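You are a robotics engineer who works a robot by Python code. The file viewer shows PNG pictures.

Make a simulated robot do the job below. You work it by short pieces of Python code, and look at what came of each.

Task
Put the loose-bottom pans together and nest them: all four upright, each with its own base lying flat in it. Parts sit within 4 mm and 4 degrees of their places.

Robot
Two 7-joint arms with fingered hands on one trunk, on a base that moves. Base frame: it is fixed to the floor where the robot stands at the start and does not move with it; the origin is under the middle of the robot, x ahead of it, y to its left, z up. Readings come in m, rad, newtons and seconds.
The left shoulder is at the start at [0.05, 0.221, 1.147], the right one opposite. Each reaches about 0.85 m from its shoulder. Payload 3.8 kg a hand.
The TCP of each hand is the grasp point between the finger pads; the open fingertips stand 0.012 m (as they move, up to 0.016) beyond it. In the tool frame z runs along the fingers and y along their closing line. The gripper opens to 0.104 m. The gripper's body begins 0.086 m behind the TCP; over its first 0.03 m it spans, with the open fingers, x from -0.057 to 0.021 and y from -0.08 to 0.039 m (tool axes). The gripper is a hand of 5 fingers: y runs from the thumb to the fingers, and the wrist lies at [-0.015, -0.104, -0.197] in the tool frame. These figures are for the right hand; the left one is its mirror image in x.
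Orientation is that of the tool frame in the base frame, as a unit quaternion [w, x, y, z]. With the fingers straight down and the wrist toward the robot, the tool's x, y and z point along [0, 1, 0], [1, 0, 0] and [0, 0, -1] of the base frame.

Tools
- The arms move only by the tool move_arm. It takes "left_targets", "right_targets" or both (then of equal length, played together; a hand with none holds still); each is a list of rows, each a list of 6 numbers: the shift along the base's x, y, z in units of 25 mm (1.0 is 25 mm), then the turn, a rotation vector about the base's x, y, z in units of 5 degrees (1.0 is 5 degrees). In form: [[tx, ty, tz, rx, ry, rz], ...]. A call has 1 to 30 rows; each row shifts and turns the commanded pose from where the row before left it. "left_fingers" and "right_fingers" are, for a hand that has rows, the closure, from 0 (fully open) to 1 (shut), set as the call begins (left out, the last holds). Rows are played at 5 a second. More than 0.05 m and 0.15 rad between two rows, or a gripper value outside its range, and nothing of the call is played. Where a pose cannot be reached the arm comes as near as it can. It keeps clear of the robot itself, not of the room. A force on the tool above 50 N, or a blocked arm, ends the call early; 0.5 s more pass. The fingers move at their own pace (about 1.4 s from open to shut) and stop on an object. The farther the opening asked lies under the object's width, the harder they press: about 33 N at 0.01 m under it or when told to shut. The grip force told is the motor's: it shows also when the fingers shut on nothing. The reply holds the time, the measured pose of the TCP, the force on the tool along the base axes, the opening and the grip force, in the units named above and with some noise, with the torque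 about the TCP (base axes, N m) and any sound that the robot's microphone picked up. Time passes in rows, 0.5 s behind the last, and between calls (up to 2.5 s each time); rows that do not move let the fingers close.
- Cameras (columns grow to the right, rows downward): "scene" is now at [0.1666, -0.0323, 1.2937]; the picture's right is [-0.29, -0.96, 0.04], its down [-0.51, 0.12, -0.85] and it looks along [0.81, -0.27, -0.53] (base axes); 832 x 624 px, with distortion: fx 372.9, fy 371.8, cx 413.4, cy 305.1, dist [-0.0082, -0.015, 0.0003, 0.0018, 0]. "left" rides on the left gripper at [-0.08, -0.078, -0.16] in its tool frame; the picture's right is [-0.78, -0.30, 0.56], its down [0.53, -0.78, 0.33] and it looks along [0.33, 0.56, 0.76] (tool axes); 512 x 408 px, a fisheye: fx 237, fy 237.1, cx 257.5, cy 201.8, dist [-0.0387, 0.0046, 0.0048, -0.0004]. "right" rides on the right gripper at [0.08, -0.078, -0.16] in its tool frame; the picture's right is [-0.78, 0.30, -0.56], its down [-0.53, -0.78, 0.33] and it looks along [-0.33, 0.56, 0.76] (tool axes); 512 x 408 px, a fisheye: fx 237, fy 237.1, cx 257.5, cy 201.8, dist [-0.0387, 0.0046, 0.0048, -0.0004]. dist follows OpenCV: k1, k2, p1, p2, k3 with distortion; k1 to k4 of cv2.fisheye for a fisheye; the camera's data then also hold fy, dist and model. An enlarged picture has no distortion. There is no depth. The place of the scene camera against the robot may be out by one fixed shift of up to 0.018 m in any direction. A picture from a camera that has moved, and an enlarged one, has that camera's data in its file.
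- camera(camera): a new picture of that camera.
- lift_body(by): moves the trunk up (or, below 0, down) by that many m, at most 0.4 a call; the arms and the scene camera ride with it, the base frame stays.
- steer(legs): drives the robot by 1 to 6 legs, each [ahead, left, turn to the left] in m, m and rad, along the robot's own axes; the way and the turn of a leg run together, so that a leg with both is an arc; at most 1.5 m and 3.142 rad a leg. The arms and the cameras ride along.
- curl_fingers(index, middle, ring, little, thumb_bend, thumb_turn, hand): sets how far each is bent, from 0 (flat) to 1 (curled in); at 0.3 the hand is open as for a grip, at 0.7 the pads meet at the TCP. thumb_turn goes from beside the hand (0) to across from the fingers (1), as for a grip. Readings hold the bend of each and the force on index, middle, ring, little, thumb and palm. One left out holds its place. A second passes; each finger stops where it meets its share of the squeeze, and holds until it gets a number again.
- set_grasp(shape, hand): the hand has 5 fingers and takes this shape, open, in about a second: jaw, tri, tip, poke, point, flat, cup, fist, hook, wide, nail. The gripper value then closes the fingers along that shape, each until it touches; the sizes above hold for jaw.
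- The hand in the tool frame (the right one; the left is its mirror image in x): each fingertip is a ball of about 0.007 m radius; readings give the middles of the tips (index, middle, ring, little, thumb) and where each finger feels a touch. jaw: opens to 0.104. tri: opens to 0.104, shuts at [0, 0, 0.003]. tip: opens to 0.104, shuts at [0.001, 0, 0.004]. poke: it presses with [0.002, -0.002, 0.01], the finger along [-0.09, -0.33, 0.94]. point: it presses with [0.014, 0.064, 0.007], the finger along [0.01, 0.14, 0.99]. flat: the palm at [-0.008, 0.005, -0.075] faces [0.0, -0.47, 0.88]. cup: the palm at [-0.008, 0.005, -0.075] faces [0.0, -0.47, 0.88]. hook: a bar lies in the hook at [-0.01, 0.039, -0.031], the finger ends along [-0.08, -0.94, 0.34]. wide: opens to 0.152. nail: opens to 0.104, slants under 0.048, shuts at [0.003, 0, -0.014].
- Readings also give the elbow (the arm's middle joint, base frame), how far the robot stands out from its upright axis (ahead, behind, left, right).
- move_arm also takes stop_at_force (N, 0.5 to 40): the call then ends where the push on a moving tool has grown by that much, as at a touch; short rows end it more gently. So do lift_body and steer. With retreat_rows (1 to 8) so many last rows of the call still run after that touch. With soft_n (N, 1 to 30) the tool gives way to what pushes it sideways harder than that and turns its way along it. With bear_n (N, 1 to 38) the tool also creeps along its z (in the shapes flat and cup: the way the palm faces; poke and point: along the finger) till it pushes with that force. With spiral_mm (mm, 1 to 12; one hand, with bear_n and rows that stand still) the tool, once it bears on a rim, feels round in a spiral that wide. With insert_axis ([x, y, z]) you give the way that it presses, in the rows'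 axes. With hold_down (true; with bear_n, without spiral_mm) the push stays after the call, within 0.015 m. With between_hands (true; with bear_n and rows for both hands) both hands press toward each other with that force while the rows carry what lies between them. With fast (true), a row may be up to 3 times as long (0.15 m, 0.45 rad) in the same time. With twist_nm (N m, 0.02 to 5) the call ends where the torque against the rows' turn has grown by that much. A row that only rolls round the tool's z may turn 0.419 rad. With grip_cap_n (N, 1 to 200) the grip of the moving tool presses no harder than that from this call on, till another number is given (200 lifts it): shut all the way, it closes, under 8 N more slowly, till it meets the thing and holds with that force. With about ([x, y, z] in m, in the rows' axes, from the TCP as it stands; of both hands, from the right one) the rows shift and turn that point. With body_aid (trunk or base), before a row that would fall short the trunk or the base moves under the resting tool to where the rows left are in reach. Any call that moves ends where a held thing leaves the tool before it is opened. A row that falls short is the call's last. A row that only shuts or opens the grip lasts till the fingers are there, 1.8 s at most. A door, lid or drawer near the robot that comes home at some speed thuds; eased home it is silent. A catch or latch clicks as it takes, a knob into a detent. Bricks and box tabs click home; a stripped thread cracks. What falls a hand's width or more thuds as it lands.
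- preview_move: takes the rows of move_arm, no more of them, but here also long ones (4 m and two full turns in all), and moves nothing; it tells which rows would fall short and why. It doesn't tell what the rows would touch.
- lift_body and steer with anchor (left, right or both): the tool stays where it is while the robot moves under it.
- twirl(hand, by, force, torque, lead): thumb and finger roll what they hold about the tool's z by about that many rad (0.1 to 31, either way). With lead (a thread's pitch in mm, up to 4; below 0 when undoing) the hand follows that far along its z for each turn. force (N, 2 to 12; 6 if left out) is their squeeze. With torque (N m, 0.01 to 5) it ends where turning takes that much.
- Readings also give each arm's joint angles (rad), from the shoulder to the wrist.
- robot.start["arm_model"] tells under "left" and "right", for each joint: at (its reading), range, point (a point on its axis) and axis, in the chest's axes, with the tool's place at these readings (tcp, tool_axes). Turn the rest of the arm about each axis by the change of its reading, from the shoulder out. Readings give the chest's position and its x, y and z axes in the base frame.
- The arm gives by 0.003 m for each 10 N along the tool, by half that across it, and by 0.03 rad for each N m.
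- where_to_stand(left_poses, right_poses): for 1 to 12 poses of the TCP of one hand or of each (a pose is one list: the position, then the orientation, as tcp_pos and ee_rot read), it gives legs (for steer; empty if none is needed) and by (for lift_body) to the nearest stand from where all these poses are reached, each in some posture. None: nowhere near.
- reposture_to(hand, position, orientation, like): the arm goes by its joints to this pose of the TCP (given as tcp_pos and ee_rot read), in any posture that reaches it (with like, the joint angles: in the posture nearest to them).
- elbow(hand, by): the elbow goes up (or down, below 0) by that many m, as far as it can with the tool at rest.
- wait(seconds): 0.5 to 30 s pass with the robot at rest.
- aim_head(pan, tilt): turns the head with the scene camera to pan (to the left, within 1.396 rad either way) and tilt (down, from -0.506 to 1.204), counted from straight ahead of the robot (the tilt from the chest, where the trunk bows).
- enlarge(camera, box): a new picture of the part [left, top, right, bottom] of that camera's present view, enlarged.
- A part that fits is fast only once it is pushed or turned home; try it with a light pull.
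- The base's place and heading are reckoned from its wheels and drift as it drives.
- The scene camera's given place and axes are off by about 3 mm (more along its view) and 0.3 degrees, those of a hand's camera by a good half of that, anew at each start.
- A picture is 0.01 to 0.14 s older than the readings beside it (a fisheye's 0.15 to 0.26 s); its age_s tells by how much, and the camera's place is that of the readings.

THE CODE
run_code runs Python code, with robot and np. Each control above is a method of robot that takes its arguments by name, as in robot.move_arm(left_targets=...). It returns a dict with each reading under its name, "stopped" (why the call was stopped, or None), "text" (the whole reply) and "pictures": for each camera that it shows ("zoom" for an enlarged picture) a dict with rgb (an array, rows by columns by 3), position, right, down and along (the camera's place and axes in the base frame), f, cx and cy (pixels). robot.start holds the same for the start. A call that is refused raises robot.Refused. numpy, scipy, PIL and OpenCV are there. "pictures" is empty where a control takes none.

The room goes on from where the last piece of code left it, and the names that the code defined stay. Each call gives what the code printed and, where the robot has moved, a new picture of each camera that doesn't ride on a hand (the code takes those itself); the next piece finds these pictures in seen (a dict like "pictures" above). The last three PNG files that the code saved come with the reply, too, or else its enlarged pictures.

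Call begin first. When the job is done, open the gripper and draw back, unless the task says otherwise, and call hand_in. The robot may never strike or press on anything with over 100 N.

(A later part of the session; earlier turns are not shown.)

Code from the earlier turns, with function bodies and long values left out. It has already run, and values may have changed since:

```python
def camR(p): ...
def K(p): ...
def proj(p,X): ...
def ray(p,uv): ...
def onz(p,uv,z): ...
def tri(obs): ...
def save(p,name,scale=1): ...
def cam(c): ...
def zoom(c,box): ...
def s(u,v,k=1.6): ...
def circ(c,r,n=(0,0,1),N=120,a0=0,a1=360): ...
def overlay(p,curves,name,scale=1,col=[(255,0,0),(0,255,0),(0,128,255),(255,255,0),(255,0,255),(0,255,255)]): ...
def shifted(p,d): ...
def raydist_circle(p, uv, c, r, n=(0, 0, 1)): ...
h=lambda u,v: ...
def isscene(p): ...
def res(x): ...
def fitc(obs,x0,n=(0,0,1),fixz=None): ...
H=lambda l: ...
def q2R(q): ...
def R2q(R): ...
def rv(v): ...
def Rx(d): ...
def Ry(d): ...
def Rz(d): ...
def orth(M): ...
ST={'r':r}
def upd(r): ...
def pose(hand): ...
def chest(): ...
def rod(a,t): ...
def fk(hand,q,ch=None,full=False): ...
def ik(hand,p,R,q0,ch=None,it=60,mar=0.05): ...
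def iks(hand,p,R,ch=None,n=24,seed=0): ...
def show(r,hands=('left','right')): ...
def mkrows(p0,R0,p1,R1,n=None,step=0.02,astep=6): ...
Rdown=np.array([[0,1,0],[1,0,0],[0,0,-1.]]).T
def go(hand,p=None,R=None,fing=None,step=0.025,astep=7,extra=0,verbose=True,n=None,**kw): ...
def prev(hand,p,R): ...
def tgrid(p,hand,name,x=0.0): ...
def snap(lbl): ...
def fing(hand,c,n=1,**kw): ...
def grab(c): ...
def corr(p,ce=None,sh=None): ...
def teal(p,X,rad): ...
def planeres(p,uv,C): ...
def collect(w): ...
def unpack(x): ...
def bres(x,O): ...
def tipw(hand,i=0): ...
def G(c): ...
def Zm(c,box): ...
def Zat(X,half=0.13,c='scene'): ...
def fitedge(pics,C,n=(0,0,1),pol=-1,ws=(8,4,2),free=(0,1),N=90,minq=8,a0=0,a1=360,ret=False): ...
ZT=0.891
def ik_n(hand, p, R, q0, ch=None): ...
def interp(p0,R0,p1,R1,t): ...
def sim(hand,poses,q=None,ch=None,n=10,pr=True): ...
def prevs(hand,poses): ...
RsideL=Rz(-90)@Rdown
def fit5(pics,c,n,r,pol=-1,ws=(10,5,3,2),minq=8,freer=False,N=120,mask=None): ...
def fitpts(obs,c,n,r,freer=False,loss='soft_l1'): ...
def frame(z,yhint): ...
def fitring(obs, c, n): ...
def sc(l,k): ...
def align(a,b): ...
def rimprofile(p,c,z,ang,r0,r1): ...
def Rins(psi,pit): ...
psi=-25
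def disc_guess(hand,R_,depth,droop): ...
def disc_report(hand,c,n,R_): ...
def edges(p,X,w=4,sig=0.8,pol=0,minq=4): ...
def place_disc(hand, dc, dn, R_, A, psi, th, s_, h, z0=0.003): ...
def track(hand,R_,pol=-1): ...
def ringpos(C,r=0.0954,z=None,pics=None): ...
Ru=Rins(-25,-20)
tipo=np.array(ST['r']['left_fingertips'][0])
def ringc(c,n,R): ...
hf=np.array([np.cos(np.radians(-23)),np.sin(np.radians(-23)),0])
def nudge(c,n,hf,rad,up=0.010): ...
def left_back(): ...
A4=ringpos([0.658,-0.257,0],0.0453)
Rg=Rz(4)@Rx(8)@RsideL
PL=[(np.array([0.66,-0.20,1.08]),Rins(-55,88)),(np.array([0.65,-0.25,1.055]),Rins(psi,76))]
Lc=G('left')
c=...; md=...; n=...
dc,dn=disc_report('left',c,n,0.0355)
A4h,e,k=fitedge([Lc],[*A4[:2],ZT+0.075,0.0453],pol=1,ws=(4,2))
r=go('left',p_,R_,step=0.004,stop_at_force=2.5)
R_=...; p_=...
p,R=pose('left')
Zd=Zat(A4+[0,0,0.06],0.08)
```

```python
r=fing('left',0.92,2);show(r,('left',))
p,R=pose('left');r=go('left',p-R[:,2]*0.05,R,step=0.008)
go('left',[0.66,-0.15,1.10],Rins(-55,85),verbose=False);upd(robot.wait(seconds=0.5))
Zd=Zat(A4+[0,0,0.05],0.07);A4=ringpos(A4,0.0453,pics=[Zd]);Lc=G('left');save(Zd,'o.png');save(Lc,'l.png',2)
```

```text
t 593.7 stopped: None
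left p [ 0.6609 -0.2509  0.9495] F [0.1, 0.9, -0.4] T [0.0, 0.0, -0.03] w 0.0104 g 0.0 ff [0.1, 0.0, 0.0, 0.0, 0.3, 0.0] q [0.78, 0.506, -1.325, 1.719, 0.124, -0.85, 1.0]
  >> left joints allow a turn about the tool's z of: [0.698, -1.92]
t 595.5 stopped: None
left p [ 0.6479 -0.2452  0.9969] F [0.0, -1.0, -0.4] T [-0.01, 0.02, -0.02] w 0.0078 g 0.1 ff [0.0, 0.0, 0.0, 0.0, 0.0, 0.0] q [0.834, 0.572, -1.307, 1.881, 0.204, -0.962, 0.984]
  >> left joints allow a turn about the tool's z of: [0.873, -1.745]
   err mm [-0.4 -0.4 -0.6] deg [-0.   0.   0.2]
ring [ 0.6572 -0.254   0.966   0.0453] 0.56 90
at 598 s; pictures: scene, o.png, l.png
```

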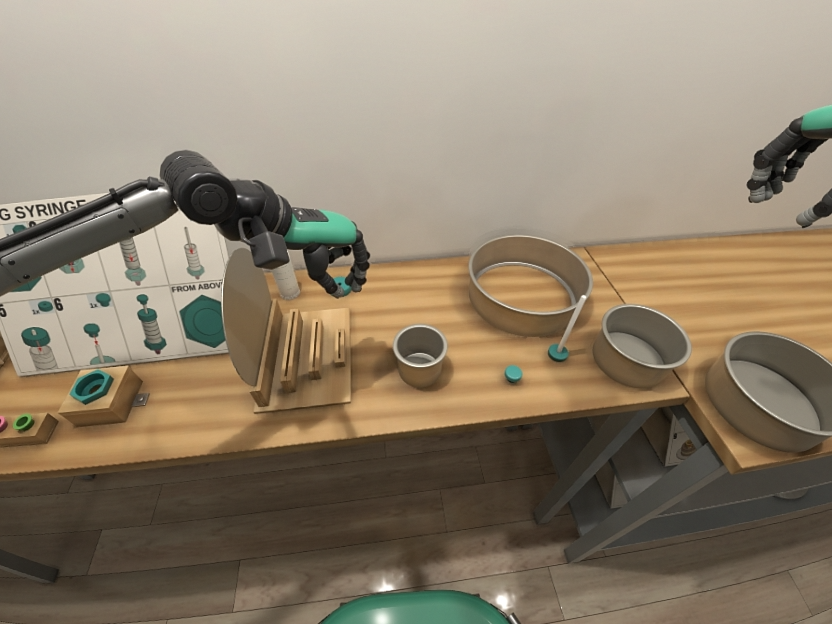

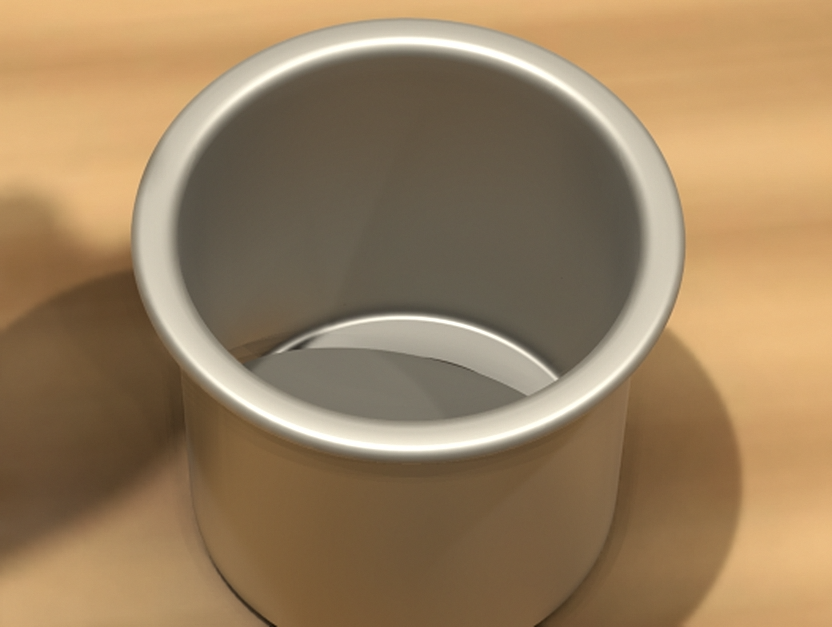

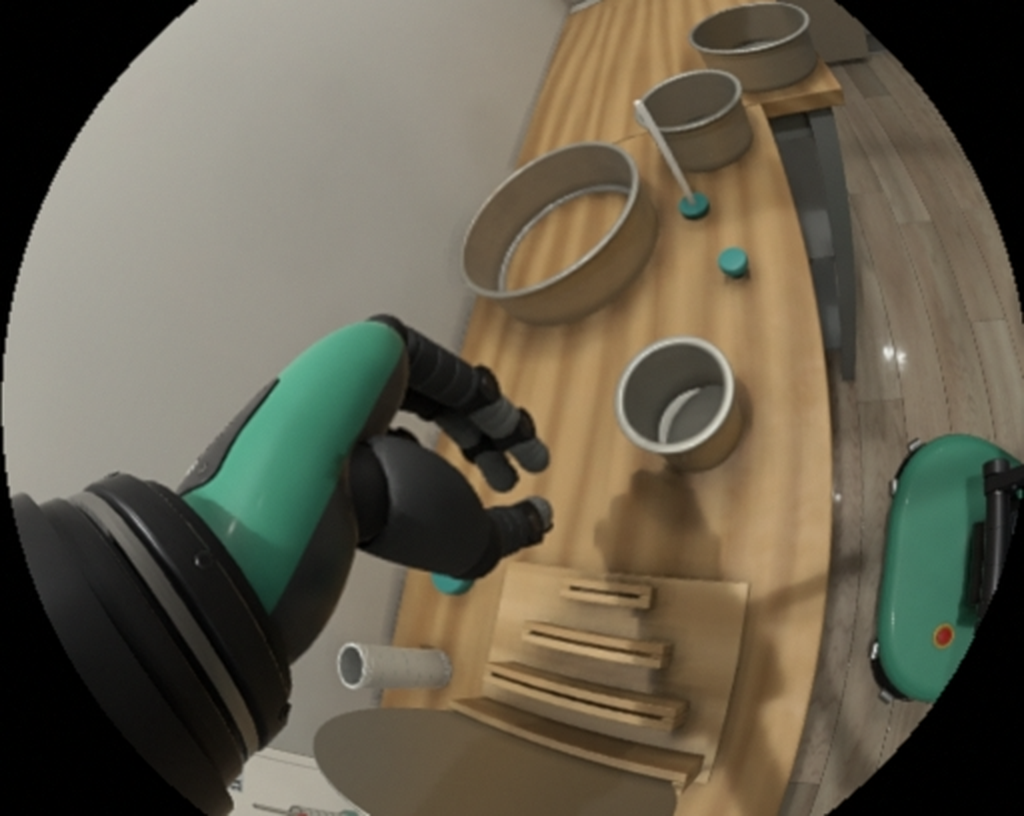

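```python
go('left',[0.60,-0.08,1.18],Rins(-50,80),verbose=False)
go('left',[0.58,-0.03,1.20],Rins(-50,80),verbose=False)
upd(robot.set_grasp(shape='point',hand='left'))
upd(robot.set_grasp(shape='tri',hand='right'))
Rq=Rz(70)@Rdown;g=A4+[0,0,0.0765-0.013]-0.0005*Rq[:,1]
go('right',[0.63,-0.45,1.22],Rz(55)@Rdown,fing=0.0,verbose=False)
go('right',g+[0,0,0.12],Rq,verbose=False)
go('right',g+[0,0,0.04],Rq,step=0.015);upd(robot.wait(seconds=0.5))
Rb=G('right');Cl,e,k=fitedge([Rb],[*A4[:2],ZT+0.075,0.0453],pol=1,ws=(6,4,2));print(Cl,A4,ST['r']['right_fingertips'])
assert np.linalg.norm(Cl[:2]-A4[:2])<0.004
go('right',g,Rq,step=0.006,stop_at_force=3)
r=fing('right',0.45,5);show(r,('right',));print(r['right_fingertips'])
go('right',pose('right')[0]+[0,0,0.04],step=0.008);upd(robot.wait(seconds=0.5))
p,R=pose('right');Rb=G('right');Zd=Zat(p-[0,0,0.02],0.09)
c,n,_,md,cnt=fit5([Rb,Zd],p+[0,0,0.012],[0,0,1],0.0453,pol=1,ws=(6,4,2));print(c-p,n,md,cnt)
overlay(Zd,[circ(c,0.0453,n),circ(c-0.075*n,0.0375,n)],'o.png');overlay(Rb,[circ(c,0.0453,n)],'r.png',2)
```

```text
t 610.4 stopped: None
right p [ 0.6558 -0.2539  0.9946] F [-0.2, -0.2, 0.5] T [-0.06, -0.01, -0.01] w 0.0972 g 0.0 ff [0.1, 0.0, 0.0, 0.0, 0.1, 0.0] q [0.792, 0.531, -0.911, 1.571, 1.204, -1.143, -0.503]
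  >> right joints allow a turn about the tool's z of: [2.269, -1.745]
   err mm [-1.2  0.6  0.1] deg [0.1 0.1 0.1]
[ 0.6585 -0.2548  0.966   0.0453] [ 0.6572 -0.254   0.891 ] [[0.0092, 0.0574, 0.0036], [-0.0091, 0.0592, 0.0044], [-0.0247, -0.0072, -0.0545], [-0.0364, -0.0075, -0.0619], [0.001, -0.059, 0.0024]]
t 614.8 stopped: None
right p [ 0.6582 -0.2535  0.9553] F [-0.5, 0.6, -0.6] T [0.0, -0.01, 0.0] w 0.0972 g 0.1 ff [0.0, 0.0, 0.0, 0.0, 0.0, 0.0] q [0.759, 0.513, -0.948, 1.494, 1.201, -1.065, -0.562]
  >> right joints allow a turn about the tool's z of: [2.618, -1.396]
   err mm [1.2 1.  0.8] deg [0.1 0.1 0.1]
t 616.8 stopped: None
right p [ 0.6583 -0.2536  0.9549] F [0.1, 0.2, -0.2] T [-0.02, -0.03, 0.0] w 0.0722 g 32.5 ff [24.8, 16.5, 0.0, 0.1, 41.0, 0.0] q [0.759, 0.511, -0.948, 1.492, 1.201, -1.063, -0.564]
  >> right joints allow a turn about the tool's z of: [2.618, -1.396]
[[0.0101, 0.0498, 0.0029], [-0.009, 0.0454, 0.0042], [-0.0248, -0.0084, -0.0618], [-0.0362, -0.0072, -0.0672], [-0.0004, -0.0427, 0.0034]]
t 618.6 stopped: None
right p [ 0.6569 -0.2543  0.9947] F [0.3, -0.1, -1.0] T [0.01, -0.01, 0.03] w 0.0721 g 33.0 ff [24.3, 16.5, 0.0, 0.0, 40.9, 0.1] q [0.803, 0.532, -0.923, 1.562, 1.213, -1.136, -0.504]
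  >> right joints allow a turn about the tool's z of: [2.269, -1.571]
   err mm [-1.4 -0.7 -0.2] deg [0. 0. 0.]
[0.0017 0.0035 0.0147] [0.0662 0.0773 0.9948] 0.31 156
at 619 s; pictures: scene, o.png, r.png
```

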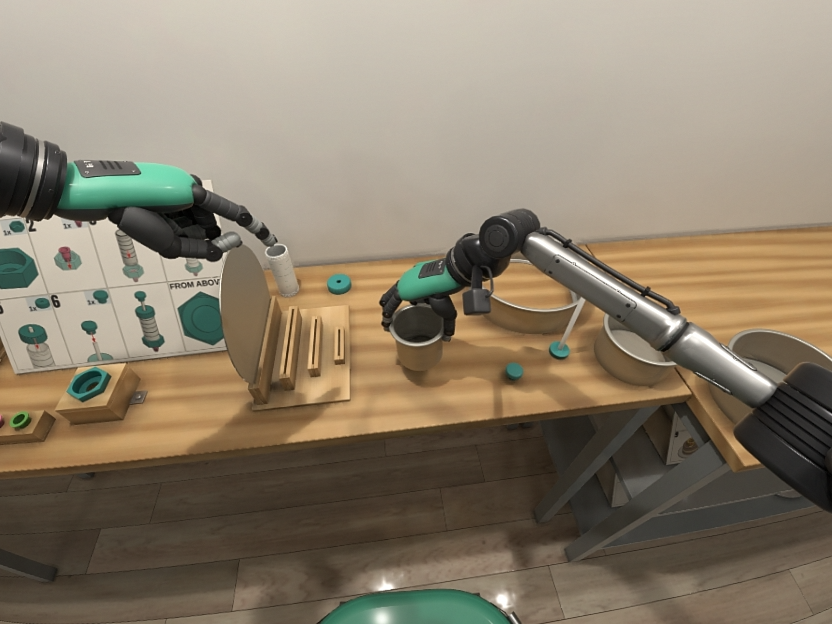

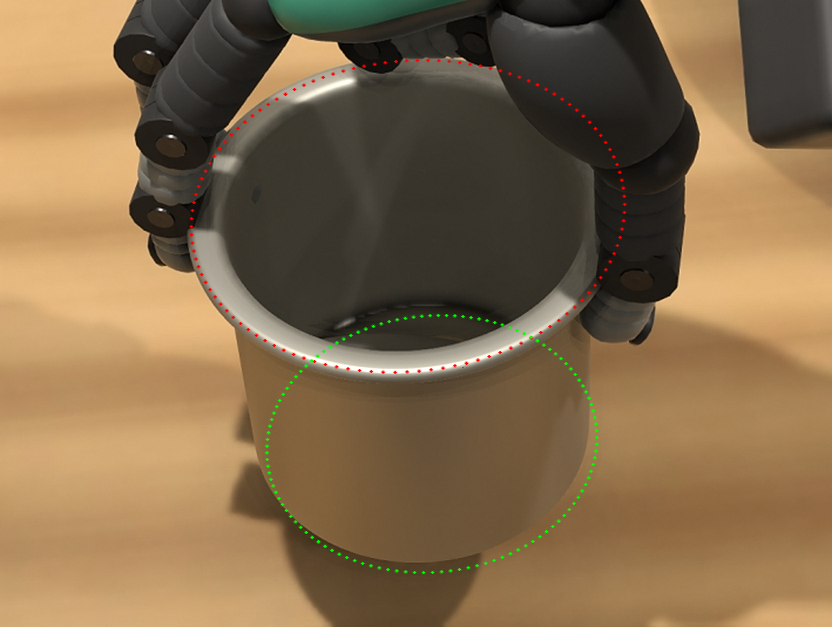

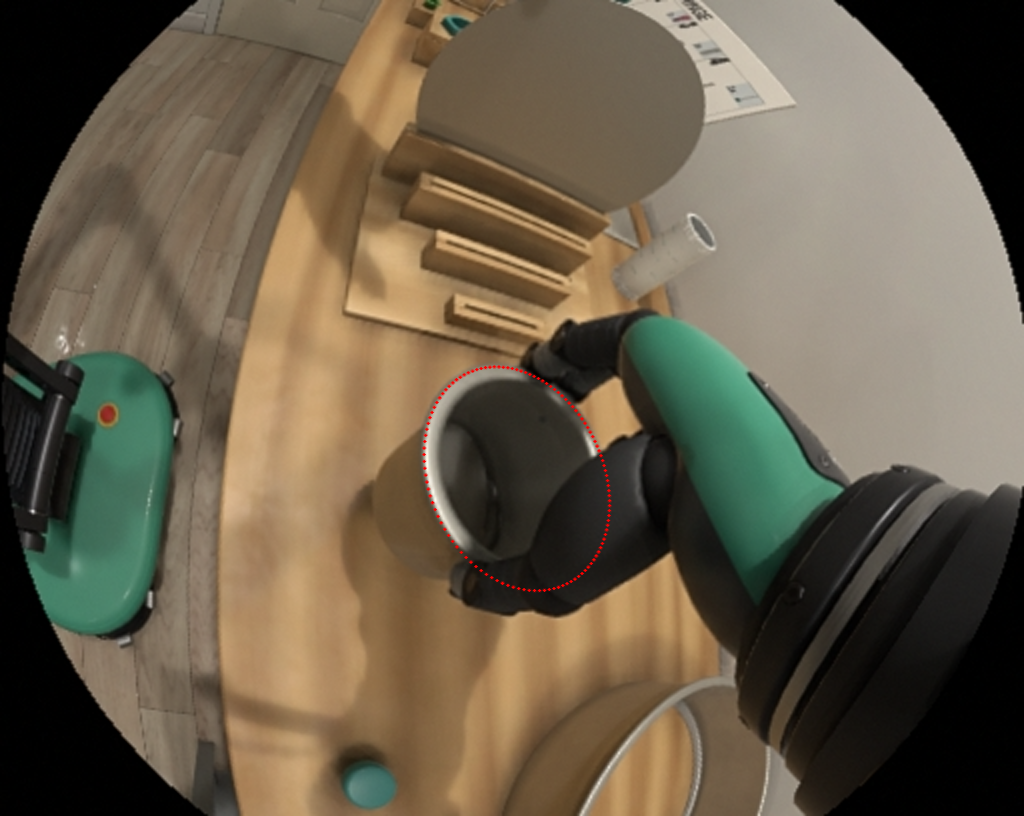

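```python
hc=R.T@(c-p);hn=R.T@np.array([0.03,0.045,1]);hn/=np.linalg.norm(hn);hb=hc-0.075*hn
bc=np.array([0.63,-0.275,1.26])
for p_,R_ in [(p+[0,0,0.08],R),(bc-R@hb,R)]: r=go('right',p_,R_,step=0.02,verbose=False)
foot=bc+0.013*hf
PL=[(np.array([0.60,-0.16,1.13]),Rins(-35,70)),(np.array([0.63,-0.23,1.11]),Rins(-25,22)),(foot-[0,0,0.04]-Ru@tipo,Ru)]
for p_,R_ in PL: r=go('left',p_,R_,step=0.025,astep=7,verbose=False)
show(r);upd(robot.wait(seconds=0.5))
Lc=G('left');Zd=Zat([0.63,-0.275,1.27],0.09);Rb=G('right');p,R=pose('right')
c,n=p+R@hc,R@hn
overlay(Zd,[circ(c,0.0453,n),circ(c-0.075*n,0.0375,n),[tipw('left')]],'o.png');overlay(Lc,[circ(c-0.075*n,0.0275,n),circ(c-0.075*n,0.0375,n),[tipw('left'),foot]],'l.png',2)
```

```text
t 629.3 stopped: None
left p [ 0.6653 -0.2772  1.1641] F [0.5, -0.6, 0.0] T [-0.03, 0.04, 0.0] w 0.0 g 0.0 ff [0.0, 0.0, 0.0, 0.1, 0.0, 0.0] q [0.606, 0.258, -1.257, 1.286, -2.182, -1.335, 2.595]
right p [ 0.6307 -0.2773  1.3206] F [0.1, 1.2, -1.8] T [-0.02, -0.01, -0.03] w 0.0707 g 33.0 ff [24.3, 18.3, 0.0, 0.0, 39.8, 0.0] q [1.347, 0.499, -0.698, 1.634, 1.513, -1.696, -0.192]
  >> left joints allow a turn about the tool's z of: [2.443, -0.698]
at 630 s; pictures: scene, o.png, l.png
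```

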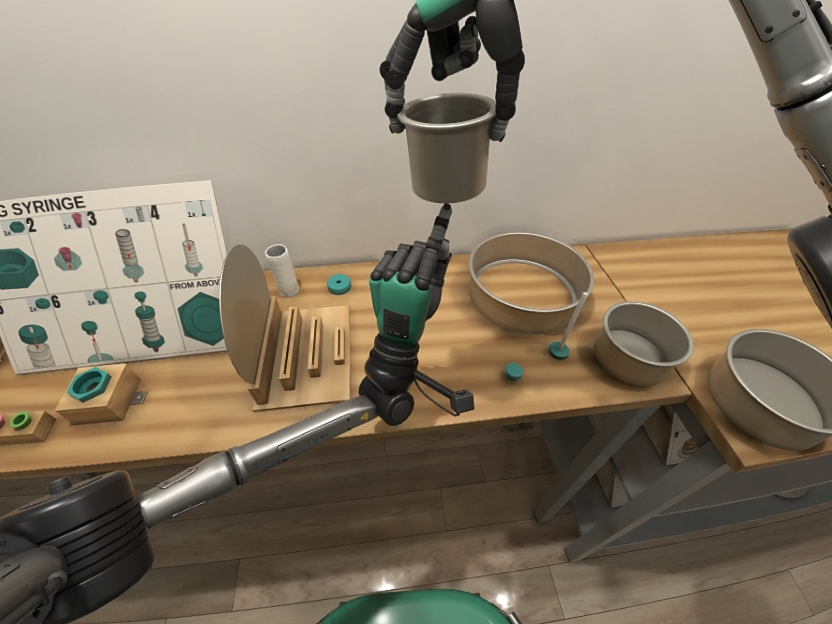

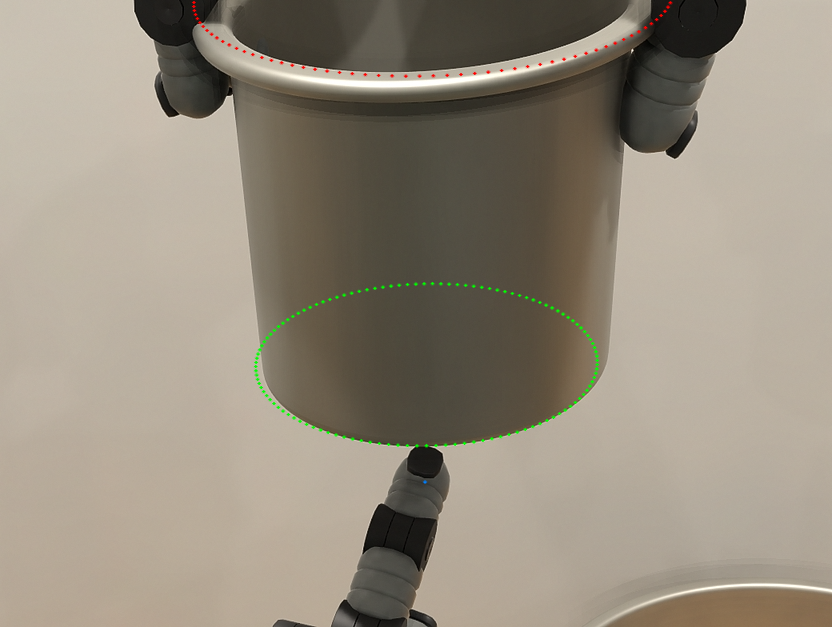

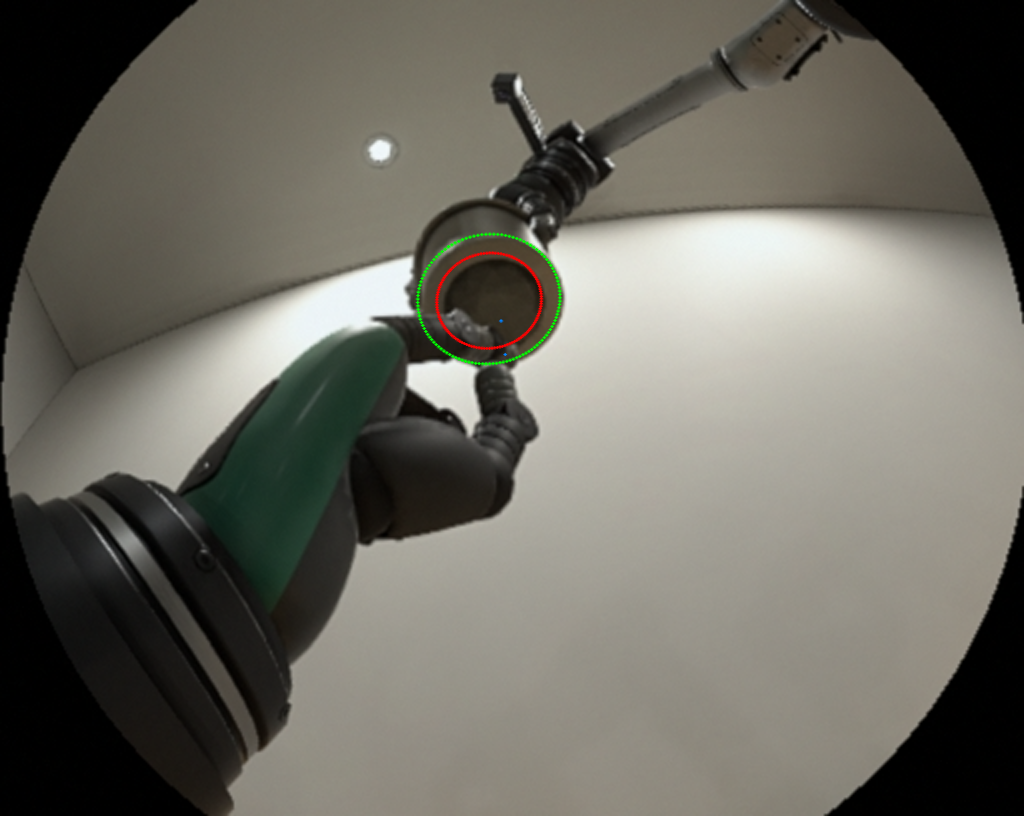

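```python
nudge(c+[0.0015,-0.002,0],n,hf,0.012,up=0.006)
```

```text
t 632.5 stopped: None
left p [ 0.6692 -0.2792  1.2066] F [0.0, 0.5, -0.5] T [0.0, 0.0, -0.02] w 0.0 g 0.0 ff [0.1, 0.0, 0.1, 0.1, 0.0, 0.1] q [0.63, 0.298, -1.223, 1.429, -2.133, -1.232, 2.524]
  >> left joints allow a turn about the tool's z of: [2.618, -1.047]
   err mm [ 1.6  0.9 -0.9] deg [-0.  -0.1 -0.2]
at 635 s; pictures: scene, r.png, l.png
```

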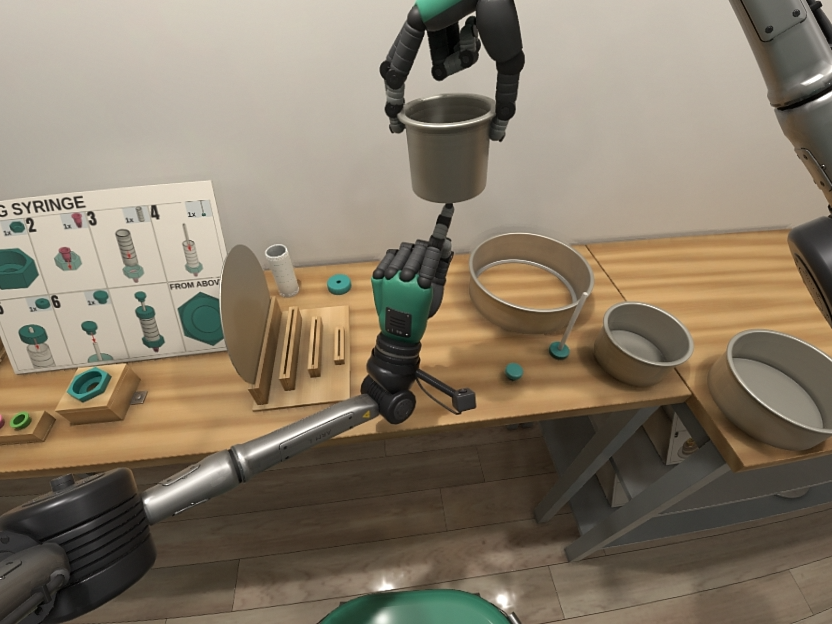

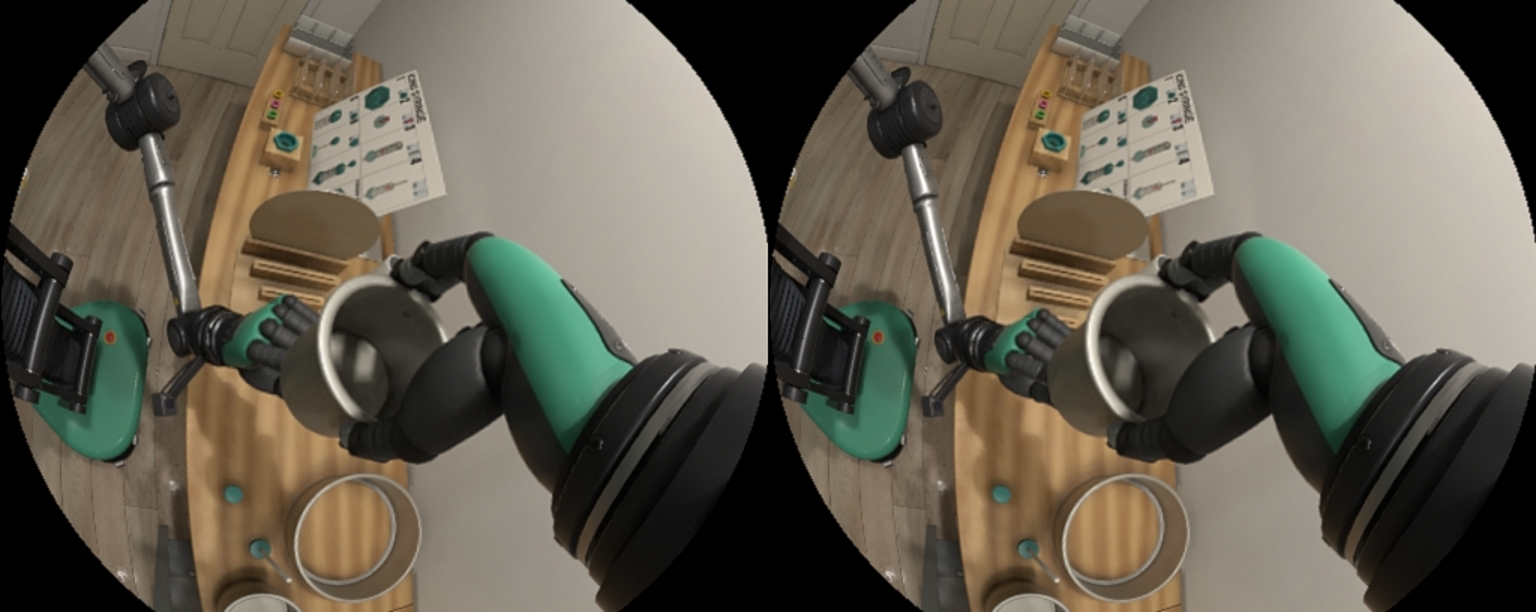

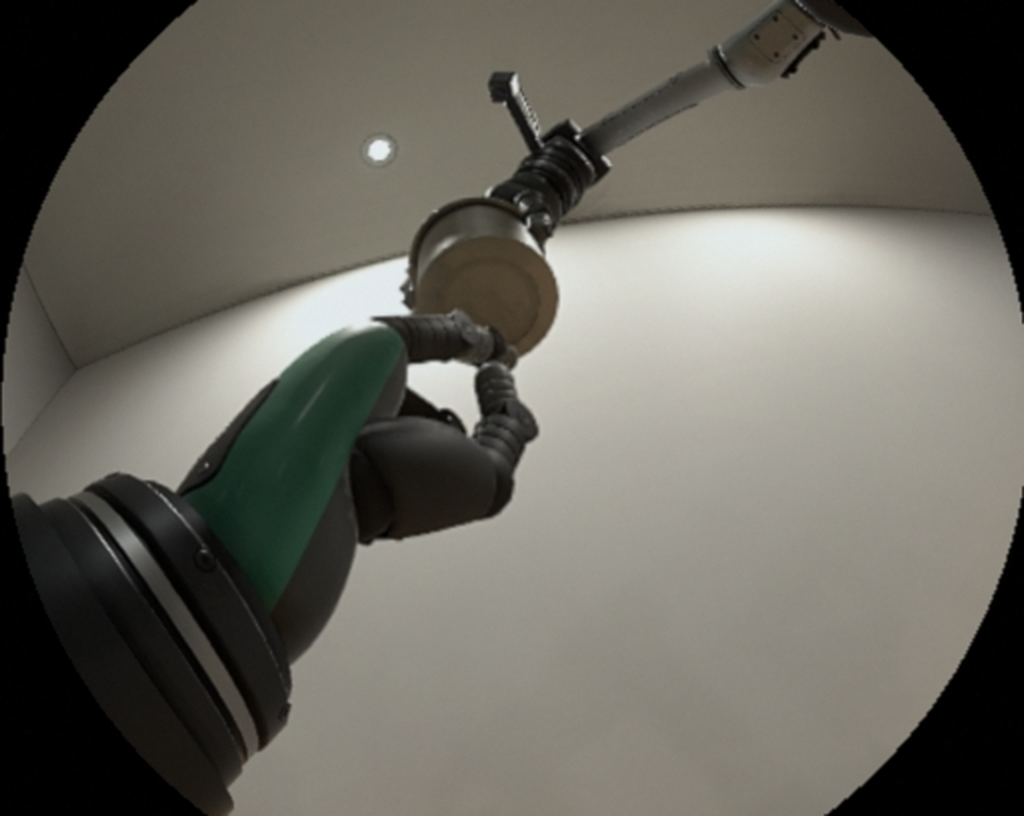

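```python
left_back()
go('left',[0.56,0.05,1.33],Rins(-50,80),verbose=False)
r=upd(robot.lift_body(by=-0.12));show(r);print(r['chest position'])
upd(robot.aim_head(pan=-0.1,tilt=0.6))
P4=np.array([0.865,-0.228,ZT]);R=pose('right')[1];Rl=Rz(-52)@R;hb=hb+R.T@np.array([0.0015,-0.002,0])
PR=[(np.array([0.74,-0.25,1.15]),Rl),(P4+[0,0,0.1]-Rl@hb,Rl),(P4+[0,0,0.015]-Rl@hb,Rl)];sim('right',PR);prevs('right',PR)
```

```text
t 644.8 stopped: None
left p [0.5603 0.0503 1.2125] F [0.0, -0.2, -0.1] T [0.04, -0.01, 0.01] w 0.0 g 0.0 ff [0.0, 0.1, 0.0, 0.0, 0.1, 0.0] q [0.981, 1.541, -0.335, 2.058, 2.075, -1.288, -0.271]
right p [ 0.6297 -0.2761  1.2023] F [0.1, 0.1, -0.9] T [-0.02, 0.01, -0.01] w 0.0704 g 33.2 ff [25.5, 18.3, 0.0, 0.0, 40.1, 0.0] q [1.344, 0.442, -0.574, 1.712, 1.445, -1.799, -0.141]
[0.1609, -0.2189, 1.2146]
right [ 0.74 -0.25  1.15] err 0.0002 margin 0.28 q [ 1.62  0.47 -1.14  1.55  1.11 -1.49  0.68] elbow [ 0.47 -0.55  1.22] wrist [ 0.65 -0.3   1.35]
right [ 0.866 -0.226  1.051] err 0.0 margin 0.53 q [ 1.59  0.13 -1.29  0.8   1.11 -1.12  0.37] elbow [ 0.5  -0.45  1.2 ] wrist [ 0.77 -0.27  1.25]
right [ 0.866 -0.226  0.966] err 0.0001 margin 0.53 q [ 1.46  0.13 -1.33  0.79  1.05 -0.98  0.39] elbow [ 0.49 -0.45  1.16] wrist [ 0.77 -0.27  1.16]
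10 rows each: every row is in reach
at 646 s; pictures: scene
```

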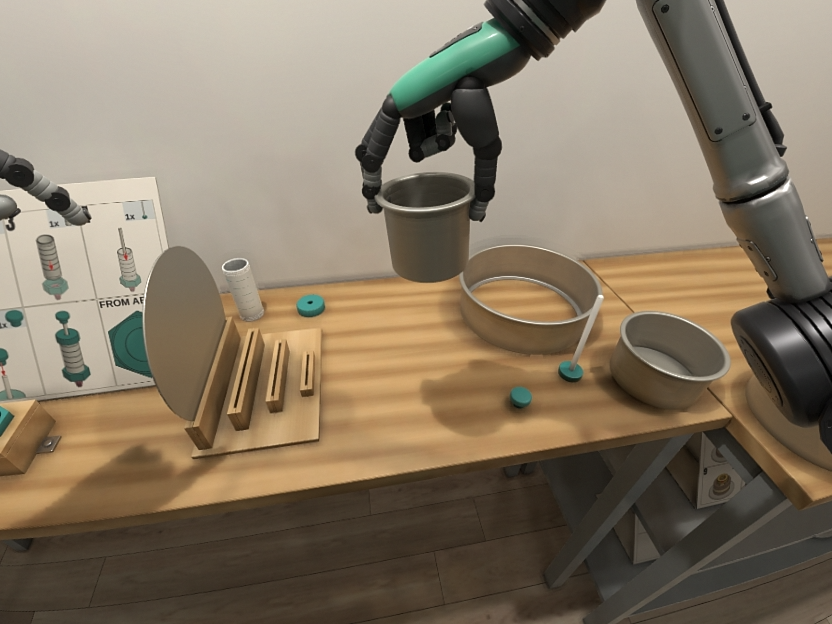

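```python
import inspect
print(P4, hb)
for p_,R_ in PR: print(np.round(p_,3))
print(pose('right'))
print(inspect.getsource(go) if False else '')
S=G('scene'); save(S,'s.png',1.5)
```

```text
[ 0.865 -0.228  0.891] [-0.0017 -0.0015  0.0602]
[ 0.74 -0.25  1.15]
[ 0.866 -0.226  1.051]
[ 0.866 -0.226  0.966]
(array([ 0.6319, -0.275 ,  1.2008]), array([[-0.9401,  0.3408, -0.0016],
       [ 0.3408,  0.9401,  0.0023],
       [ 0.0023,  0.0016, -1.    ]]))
at 646 s; pictures: s.png
```

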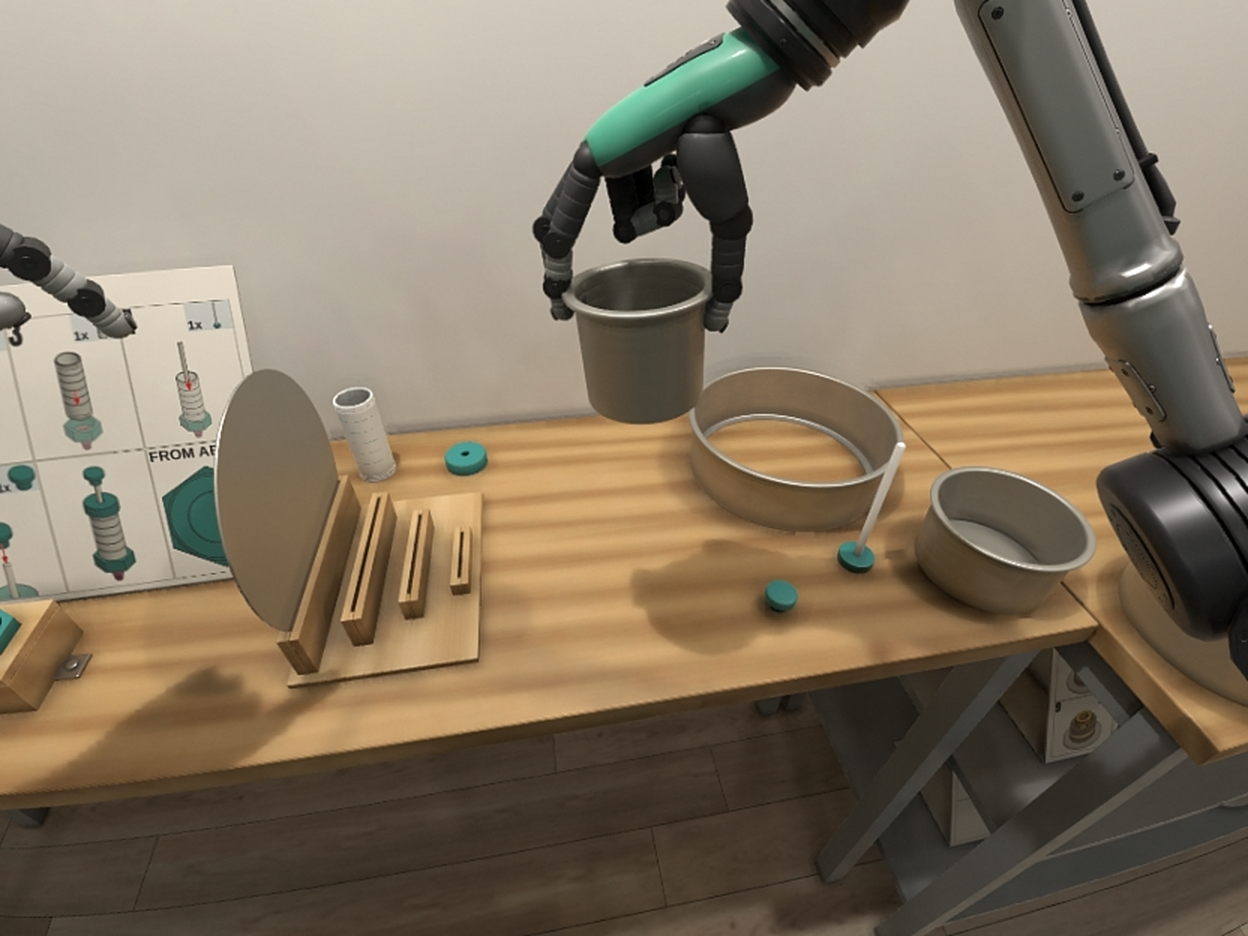

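```python
for p_,R_ in PR: 
    r=go('right',p_,R_,step=0.02)
p,R=pose('right')
r=go('right',p+[0,0,-0.022],R,step=0.002,stop_at_force=3)
print(r['text'][:600])
S=G('scene'); save(S,'s.png',1.5)
```

```text
t 647.9 stopped: None
right p [ 0.739  -0.25    1.1475] F [0.9, 1.0, -1.0] T [0.02, -0.02, 0.01] w 0.0703 g 33.6 ff [24.9, 17.6, 0.0, 0.0, 39.9, 0.0] q [1.422, 0.356, -0.86, 1.557, 0.888, -1.66, 0.581]
  >> right joints allow a turn about the tool's z of: [1.92, -1.745]
   err mm [-1.   0.  -2.5] deg [-0.1  0.3 -0.3]
t 650.2 stopped: None
right p [ 0.8662 -0.2267  1.0525] F [0.0, -0.6, -0.9] T [0.03, 0.03, -0.02] w 0.0708 g 32.7 ff [24.2, 16.6, 0.1, 0.0, 39.1, 0.0] q [1.456, 0.065, -0.93, 0.817, 0.796, -1.241, 0.29]
  >> right joints allow a turn about the tool's z of: [0.873, -0.524]
   err mm [ 0.3 -0.6  1.3] deg [-0.2 -0.  -0. ]
t 651.5 stopped: None
right p [ 0.8656 -0.2271  0.9656] F [0.0, 0.2, -1.8] T [-0.02, -0.01, 0.02] w 0.0708 g 33.2 ff [24.2, 16.6, 0.1, 0.0, 39.1, 0.0] q [1.325, 0.082, -0.99, 0.824, 0.761, -1.098, 0.318]
  >> right joints allow a turn about the tool's z of: [0.873, -0.524]
   err mm [-0.3 -1.  -0.6] deg [-0.1 -0.1 -0. ]
t 653.9 stopped: stopped in row 9 (right hand): the force on the tool changed by as much as was asked; the commanded pose now lies on the row's line, as far along as the tool got
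right p [ 0.8653 -0.2268  0.9547] F [0.6, 0.0, -1.4] T [0.03, -0.02, -0.01] w 0.0708 g 32.6 ff [24.1, 17.1, 0.1, 0.0, 39.6, 0.0] q [1.311, 0.073, -0.991, 0.805, 0.752, -1.075, 0.312]
  >> right joints allow a turn about the tool's z of: [0.873, -0.524]
  >> stopped in row 9 (right hand): the force on the tool changed by as much as was asked; the commanded pose now lies on the row's line, as far along as the tool got
   err mm [-0.3  0.3 11.1] deg [0. 0. 0.]
t: 653.9
left_tcp_pos: [0.5609, 0.05, 1.2101]
left_ee_rot: [0.081, 0.936, 0.342, 0.026]
left_ft_force: [0.3, 0.9, 0.1]
left_wrist_torque: [-0.01, 0.0, 0.0]
left_width: 0.0
left_grip_force: 0.0
left_shape: point
left_bend: [0.29, 1.0, 1.0, 1.0, 0.99, 0.87]
left_finger forces: [0.1, 0.0, 0.1, 0.0, 0.1, 0.1]
left_fingertips: [[-0.0137, 0.0627, 0.0004], [0.0097, -0.0071, -0.0581], [0.0249, -0.0095, -0.0624], [0.0371, -0.0095, -0.0668], [-0.0184, 0.0313, -0.0266]]
left_joint angles: [0.981, 1.543, -0.335, 2.058, 2.077, -1.288, -0.271]
left_elbow: [0.2278, 0.2958, 1.2218]
right_tcp_pos: [0.8653, -0.
at 654 s; pictures: scene, s.png
```

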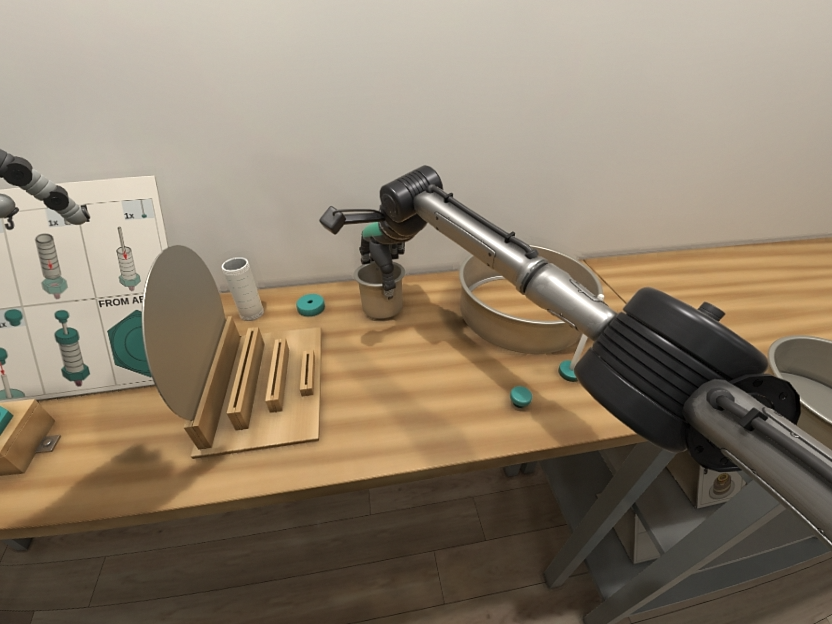

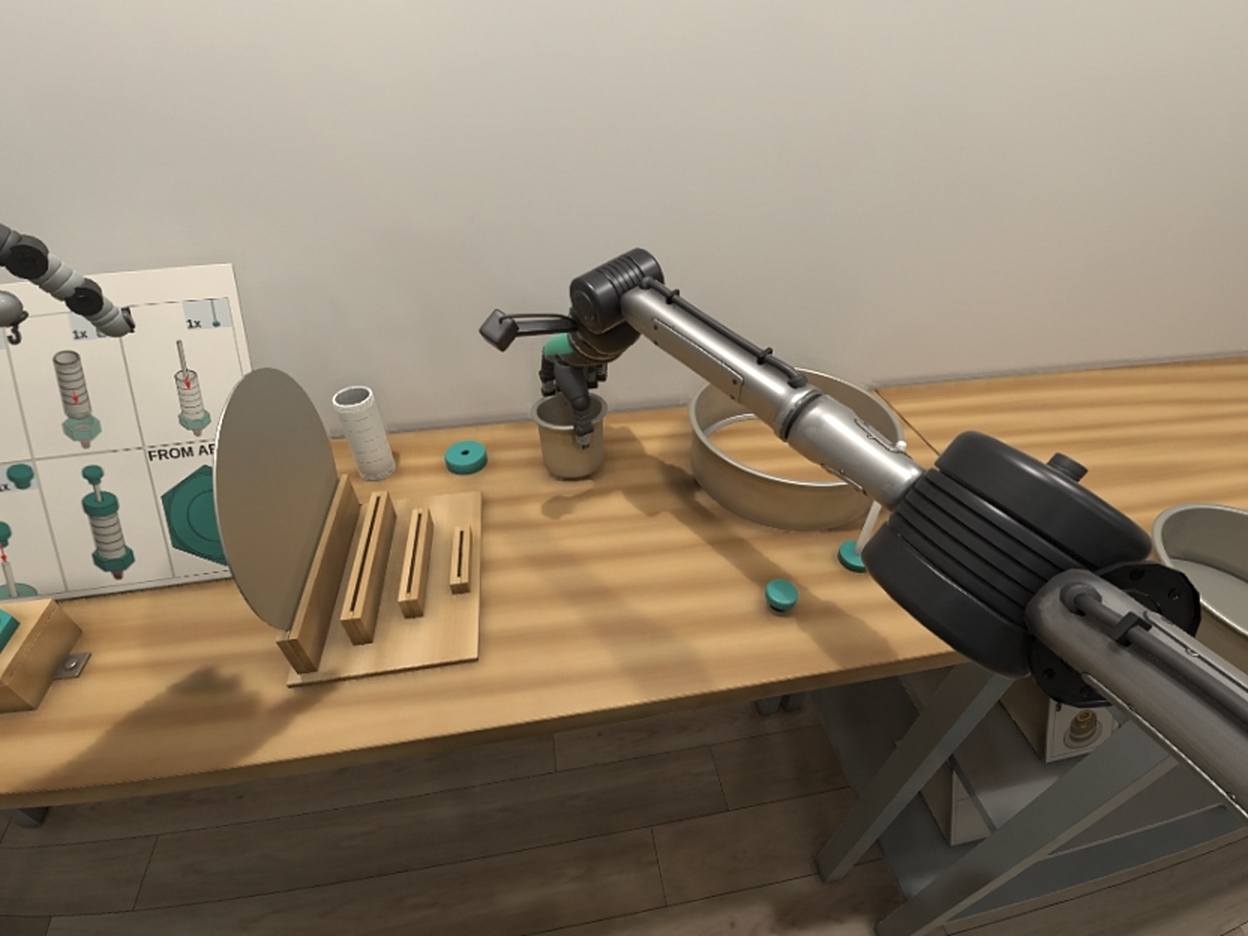

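```python
r=robot.wait(seconds=1.0); upd(r); print(r['right_ft_force'], r['right_tcp_pos'])
for i in range(4):
    r=robot.move_arm(right_targets=[[0,0,-0.05,0,0,0],[0]*6,[0]*6,[0]*6]); upd(r)
    print(r['right_ft_force'], r['right_tcp_pos'])
    if r['right_ft_force'][2]>1.0: break
```

```text
[0.8, 0.7, -1.2] [0.8652, -0.2268, 0.9547]
[0.3, 0.7, 3.3] [0.865, -0.2269, 0.9546]
at 656 s; pictures: scene
```

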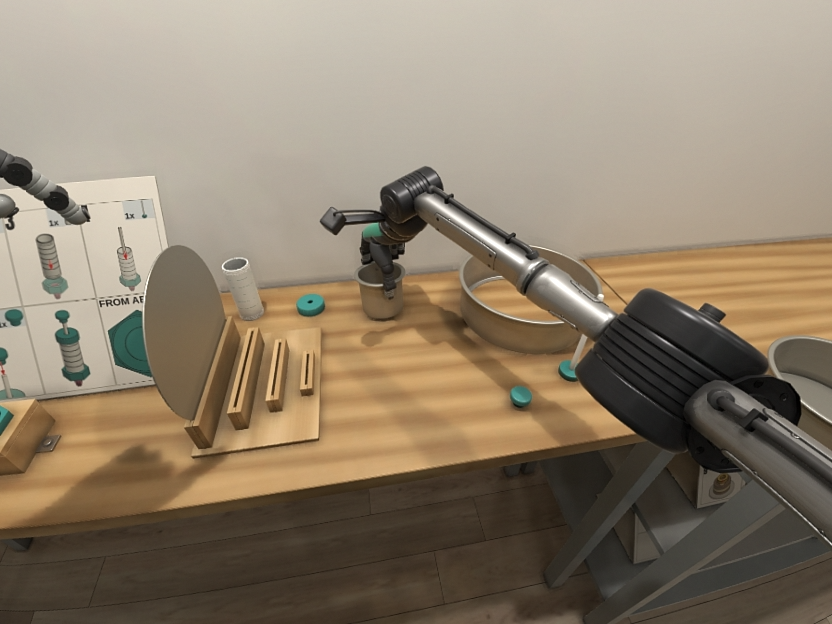

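```python
r=fing('right',0.0,4)
p,R=pose('right')
r=go('right',p+[-0.005,0,0.10],R,step=0.012)
robot.wait(seconds=0.5)
Rr=G('right'); save(Rr,'r.png',2)
S=G('scene'); save(S,'s.png',1.5)
```

```text
t 664.3 stopped: None
right p [ 0.8606 -0.2254  1.0547] F [0.4, 0.3, -0.1] T [0.01, 0.01, 0.0] w 0.0944 g 0.1 ff [0.0, 0.0, 0.1, 0.0, 0.0, 0.1] q [1.442, 0.079, -0.923, 0.864, 0.784, -1.26, 0.309]
  >> right joints allow a turn about the tool's z of: [0.873, -0.524]
   err mm [-0.5  2.2  2.1] deg [0. 0. 0.]
at 668 s; pictures: scene, r.png, s.png
```

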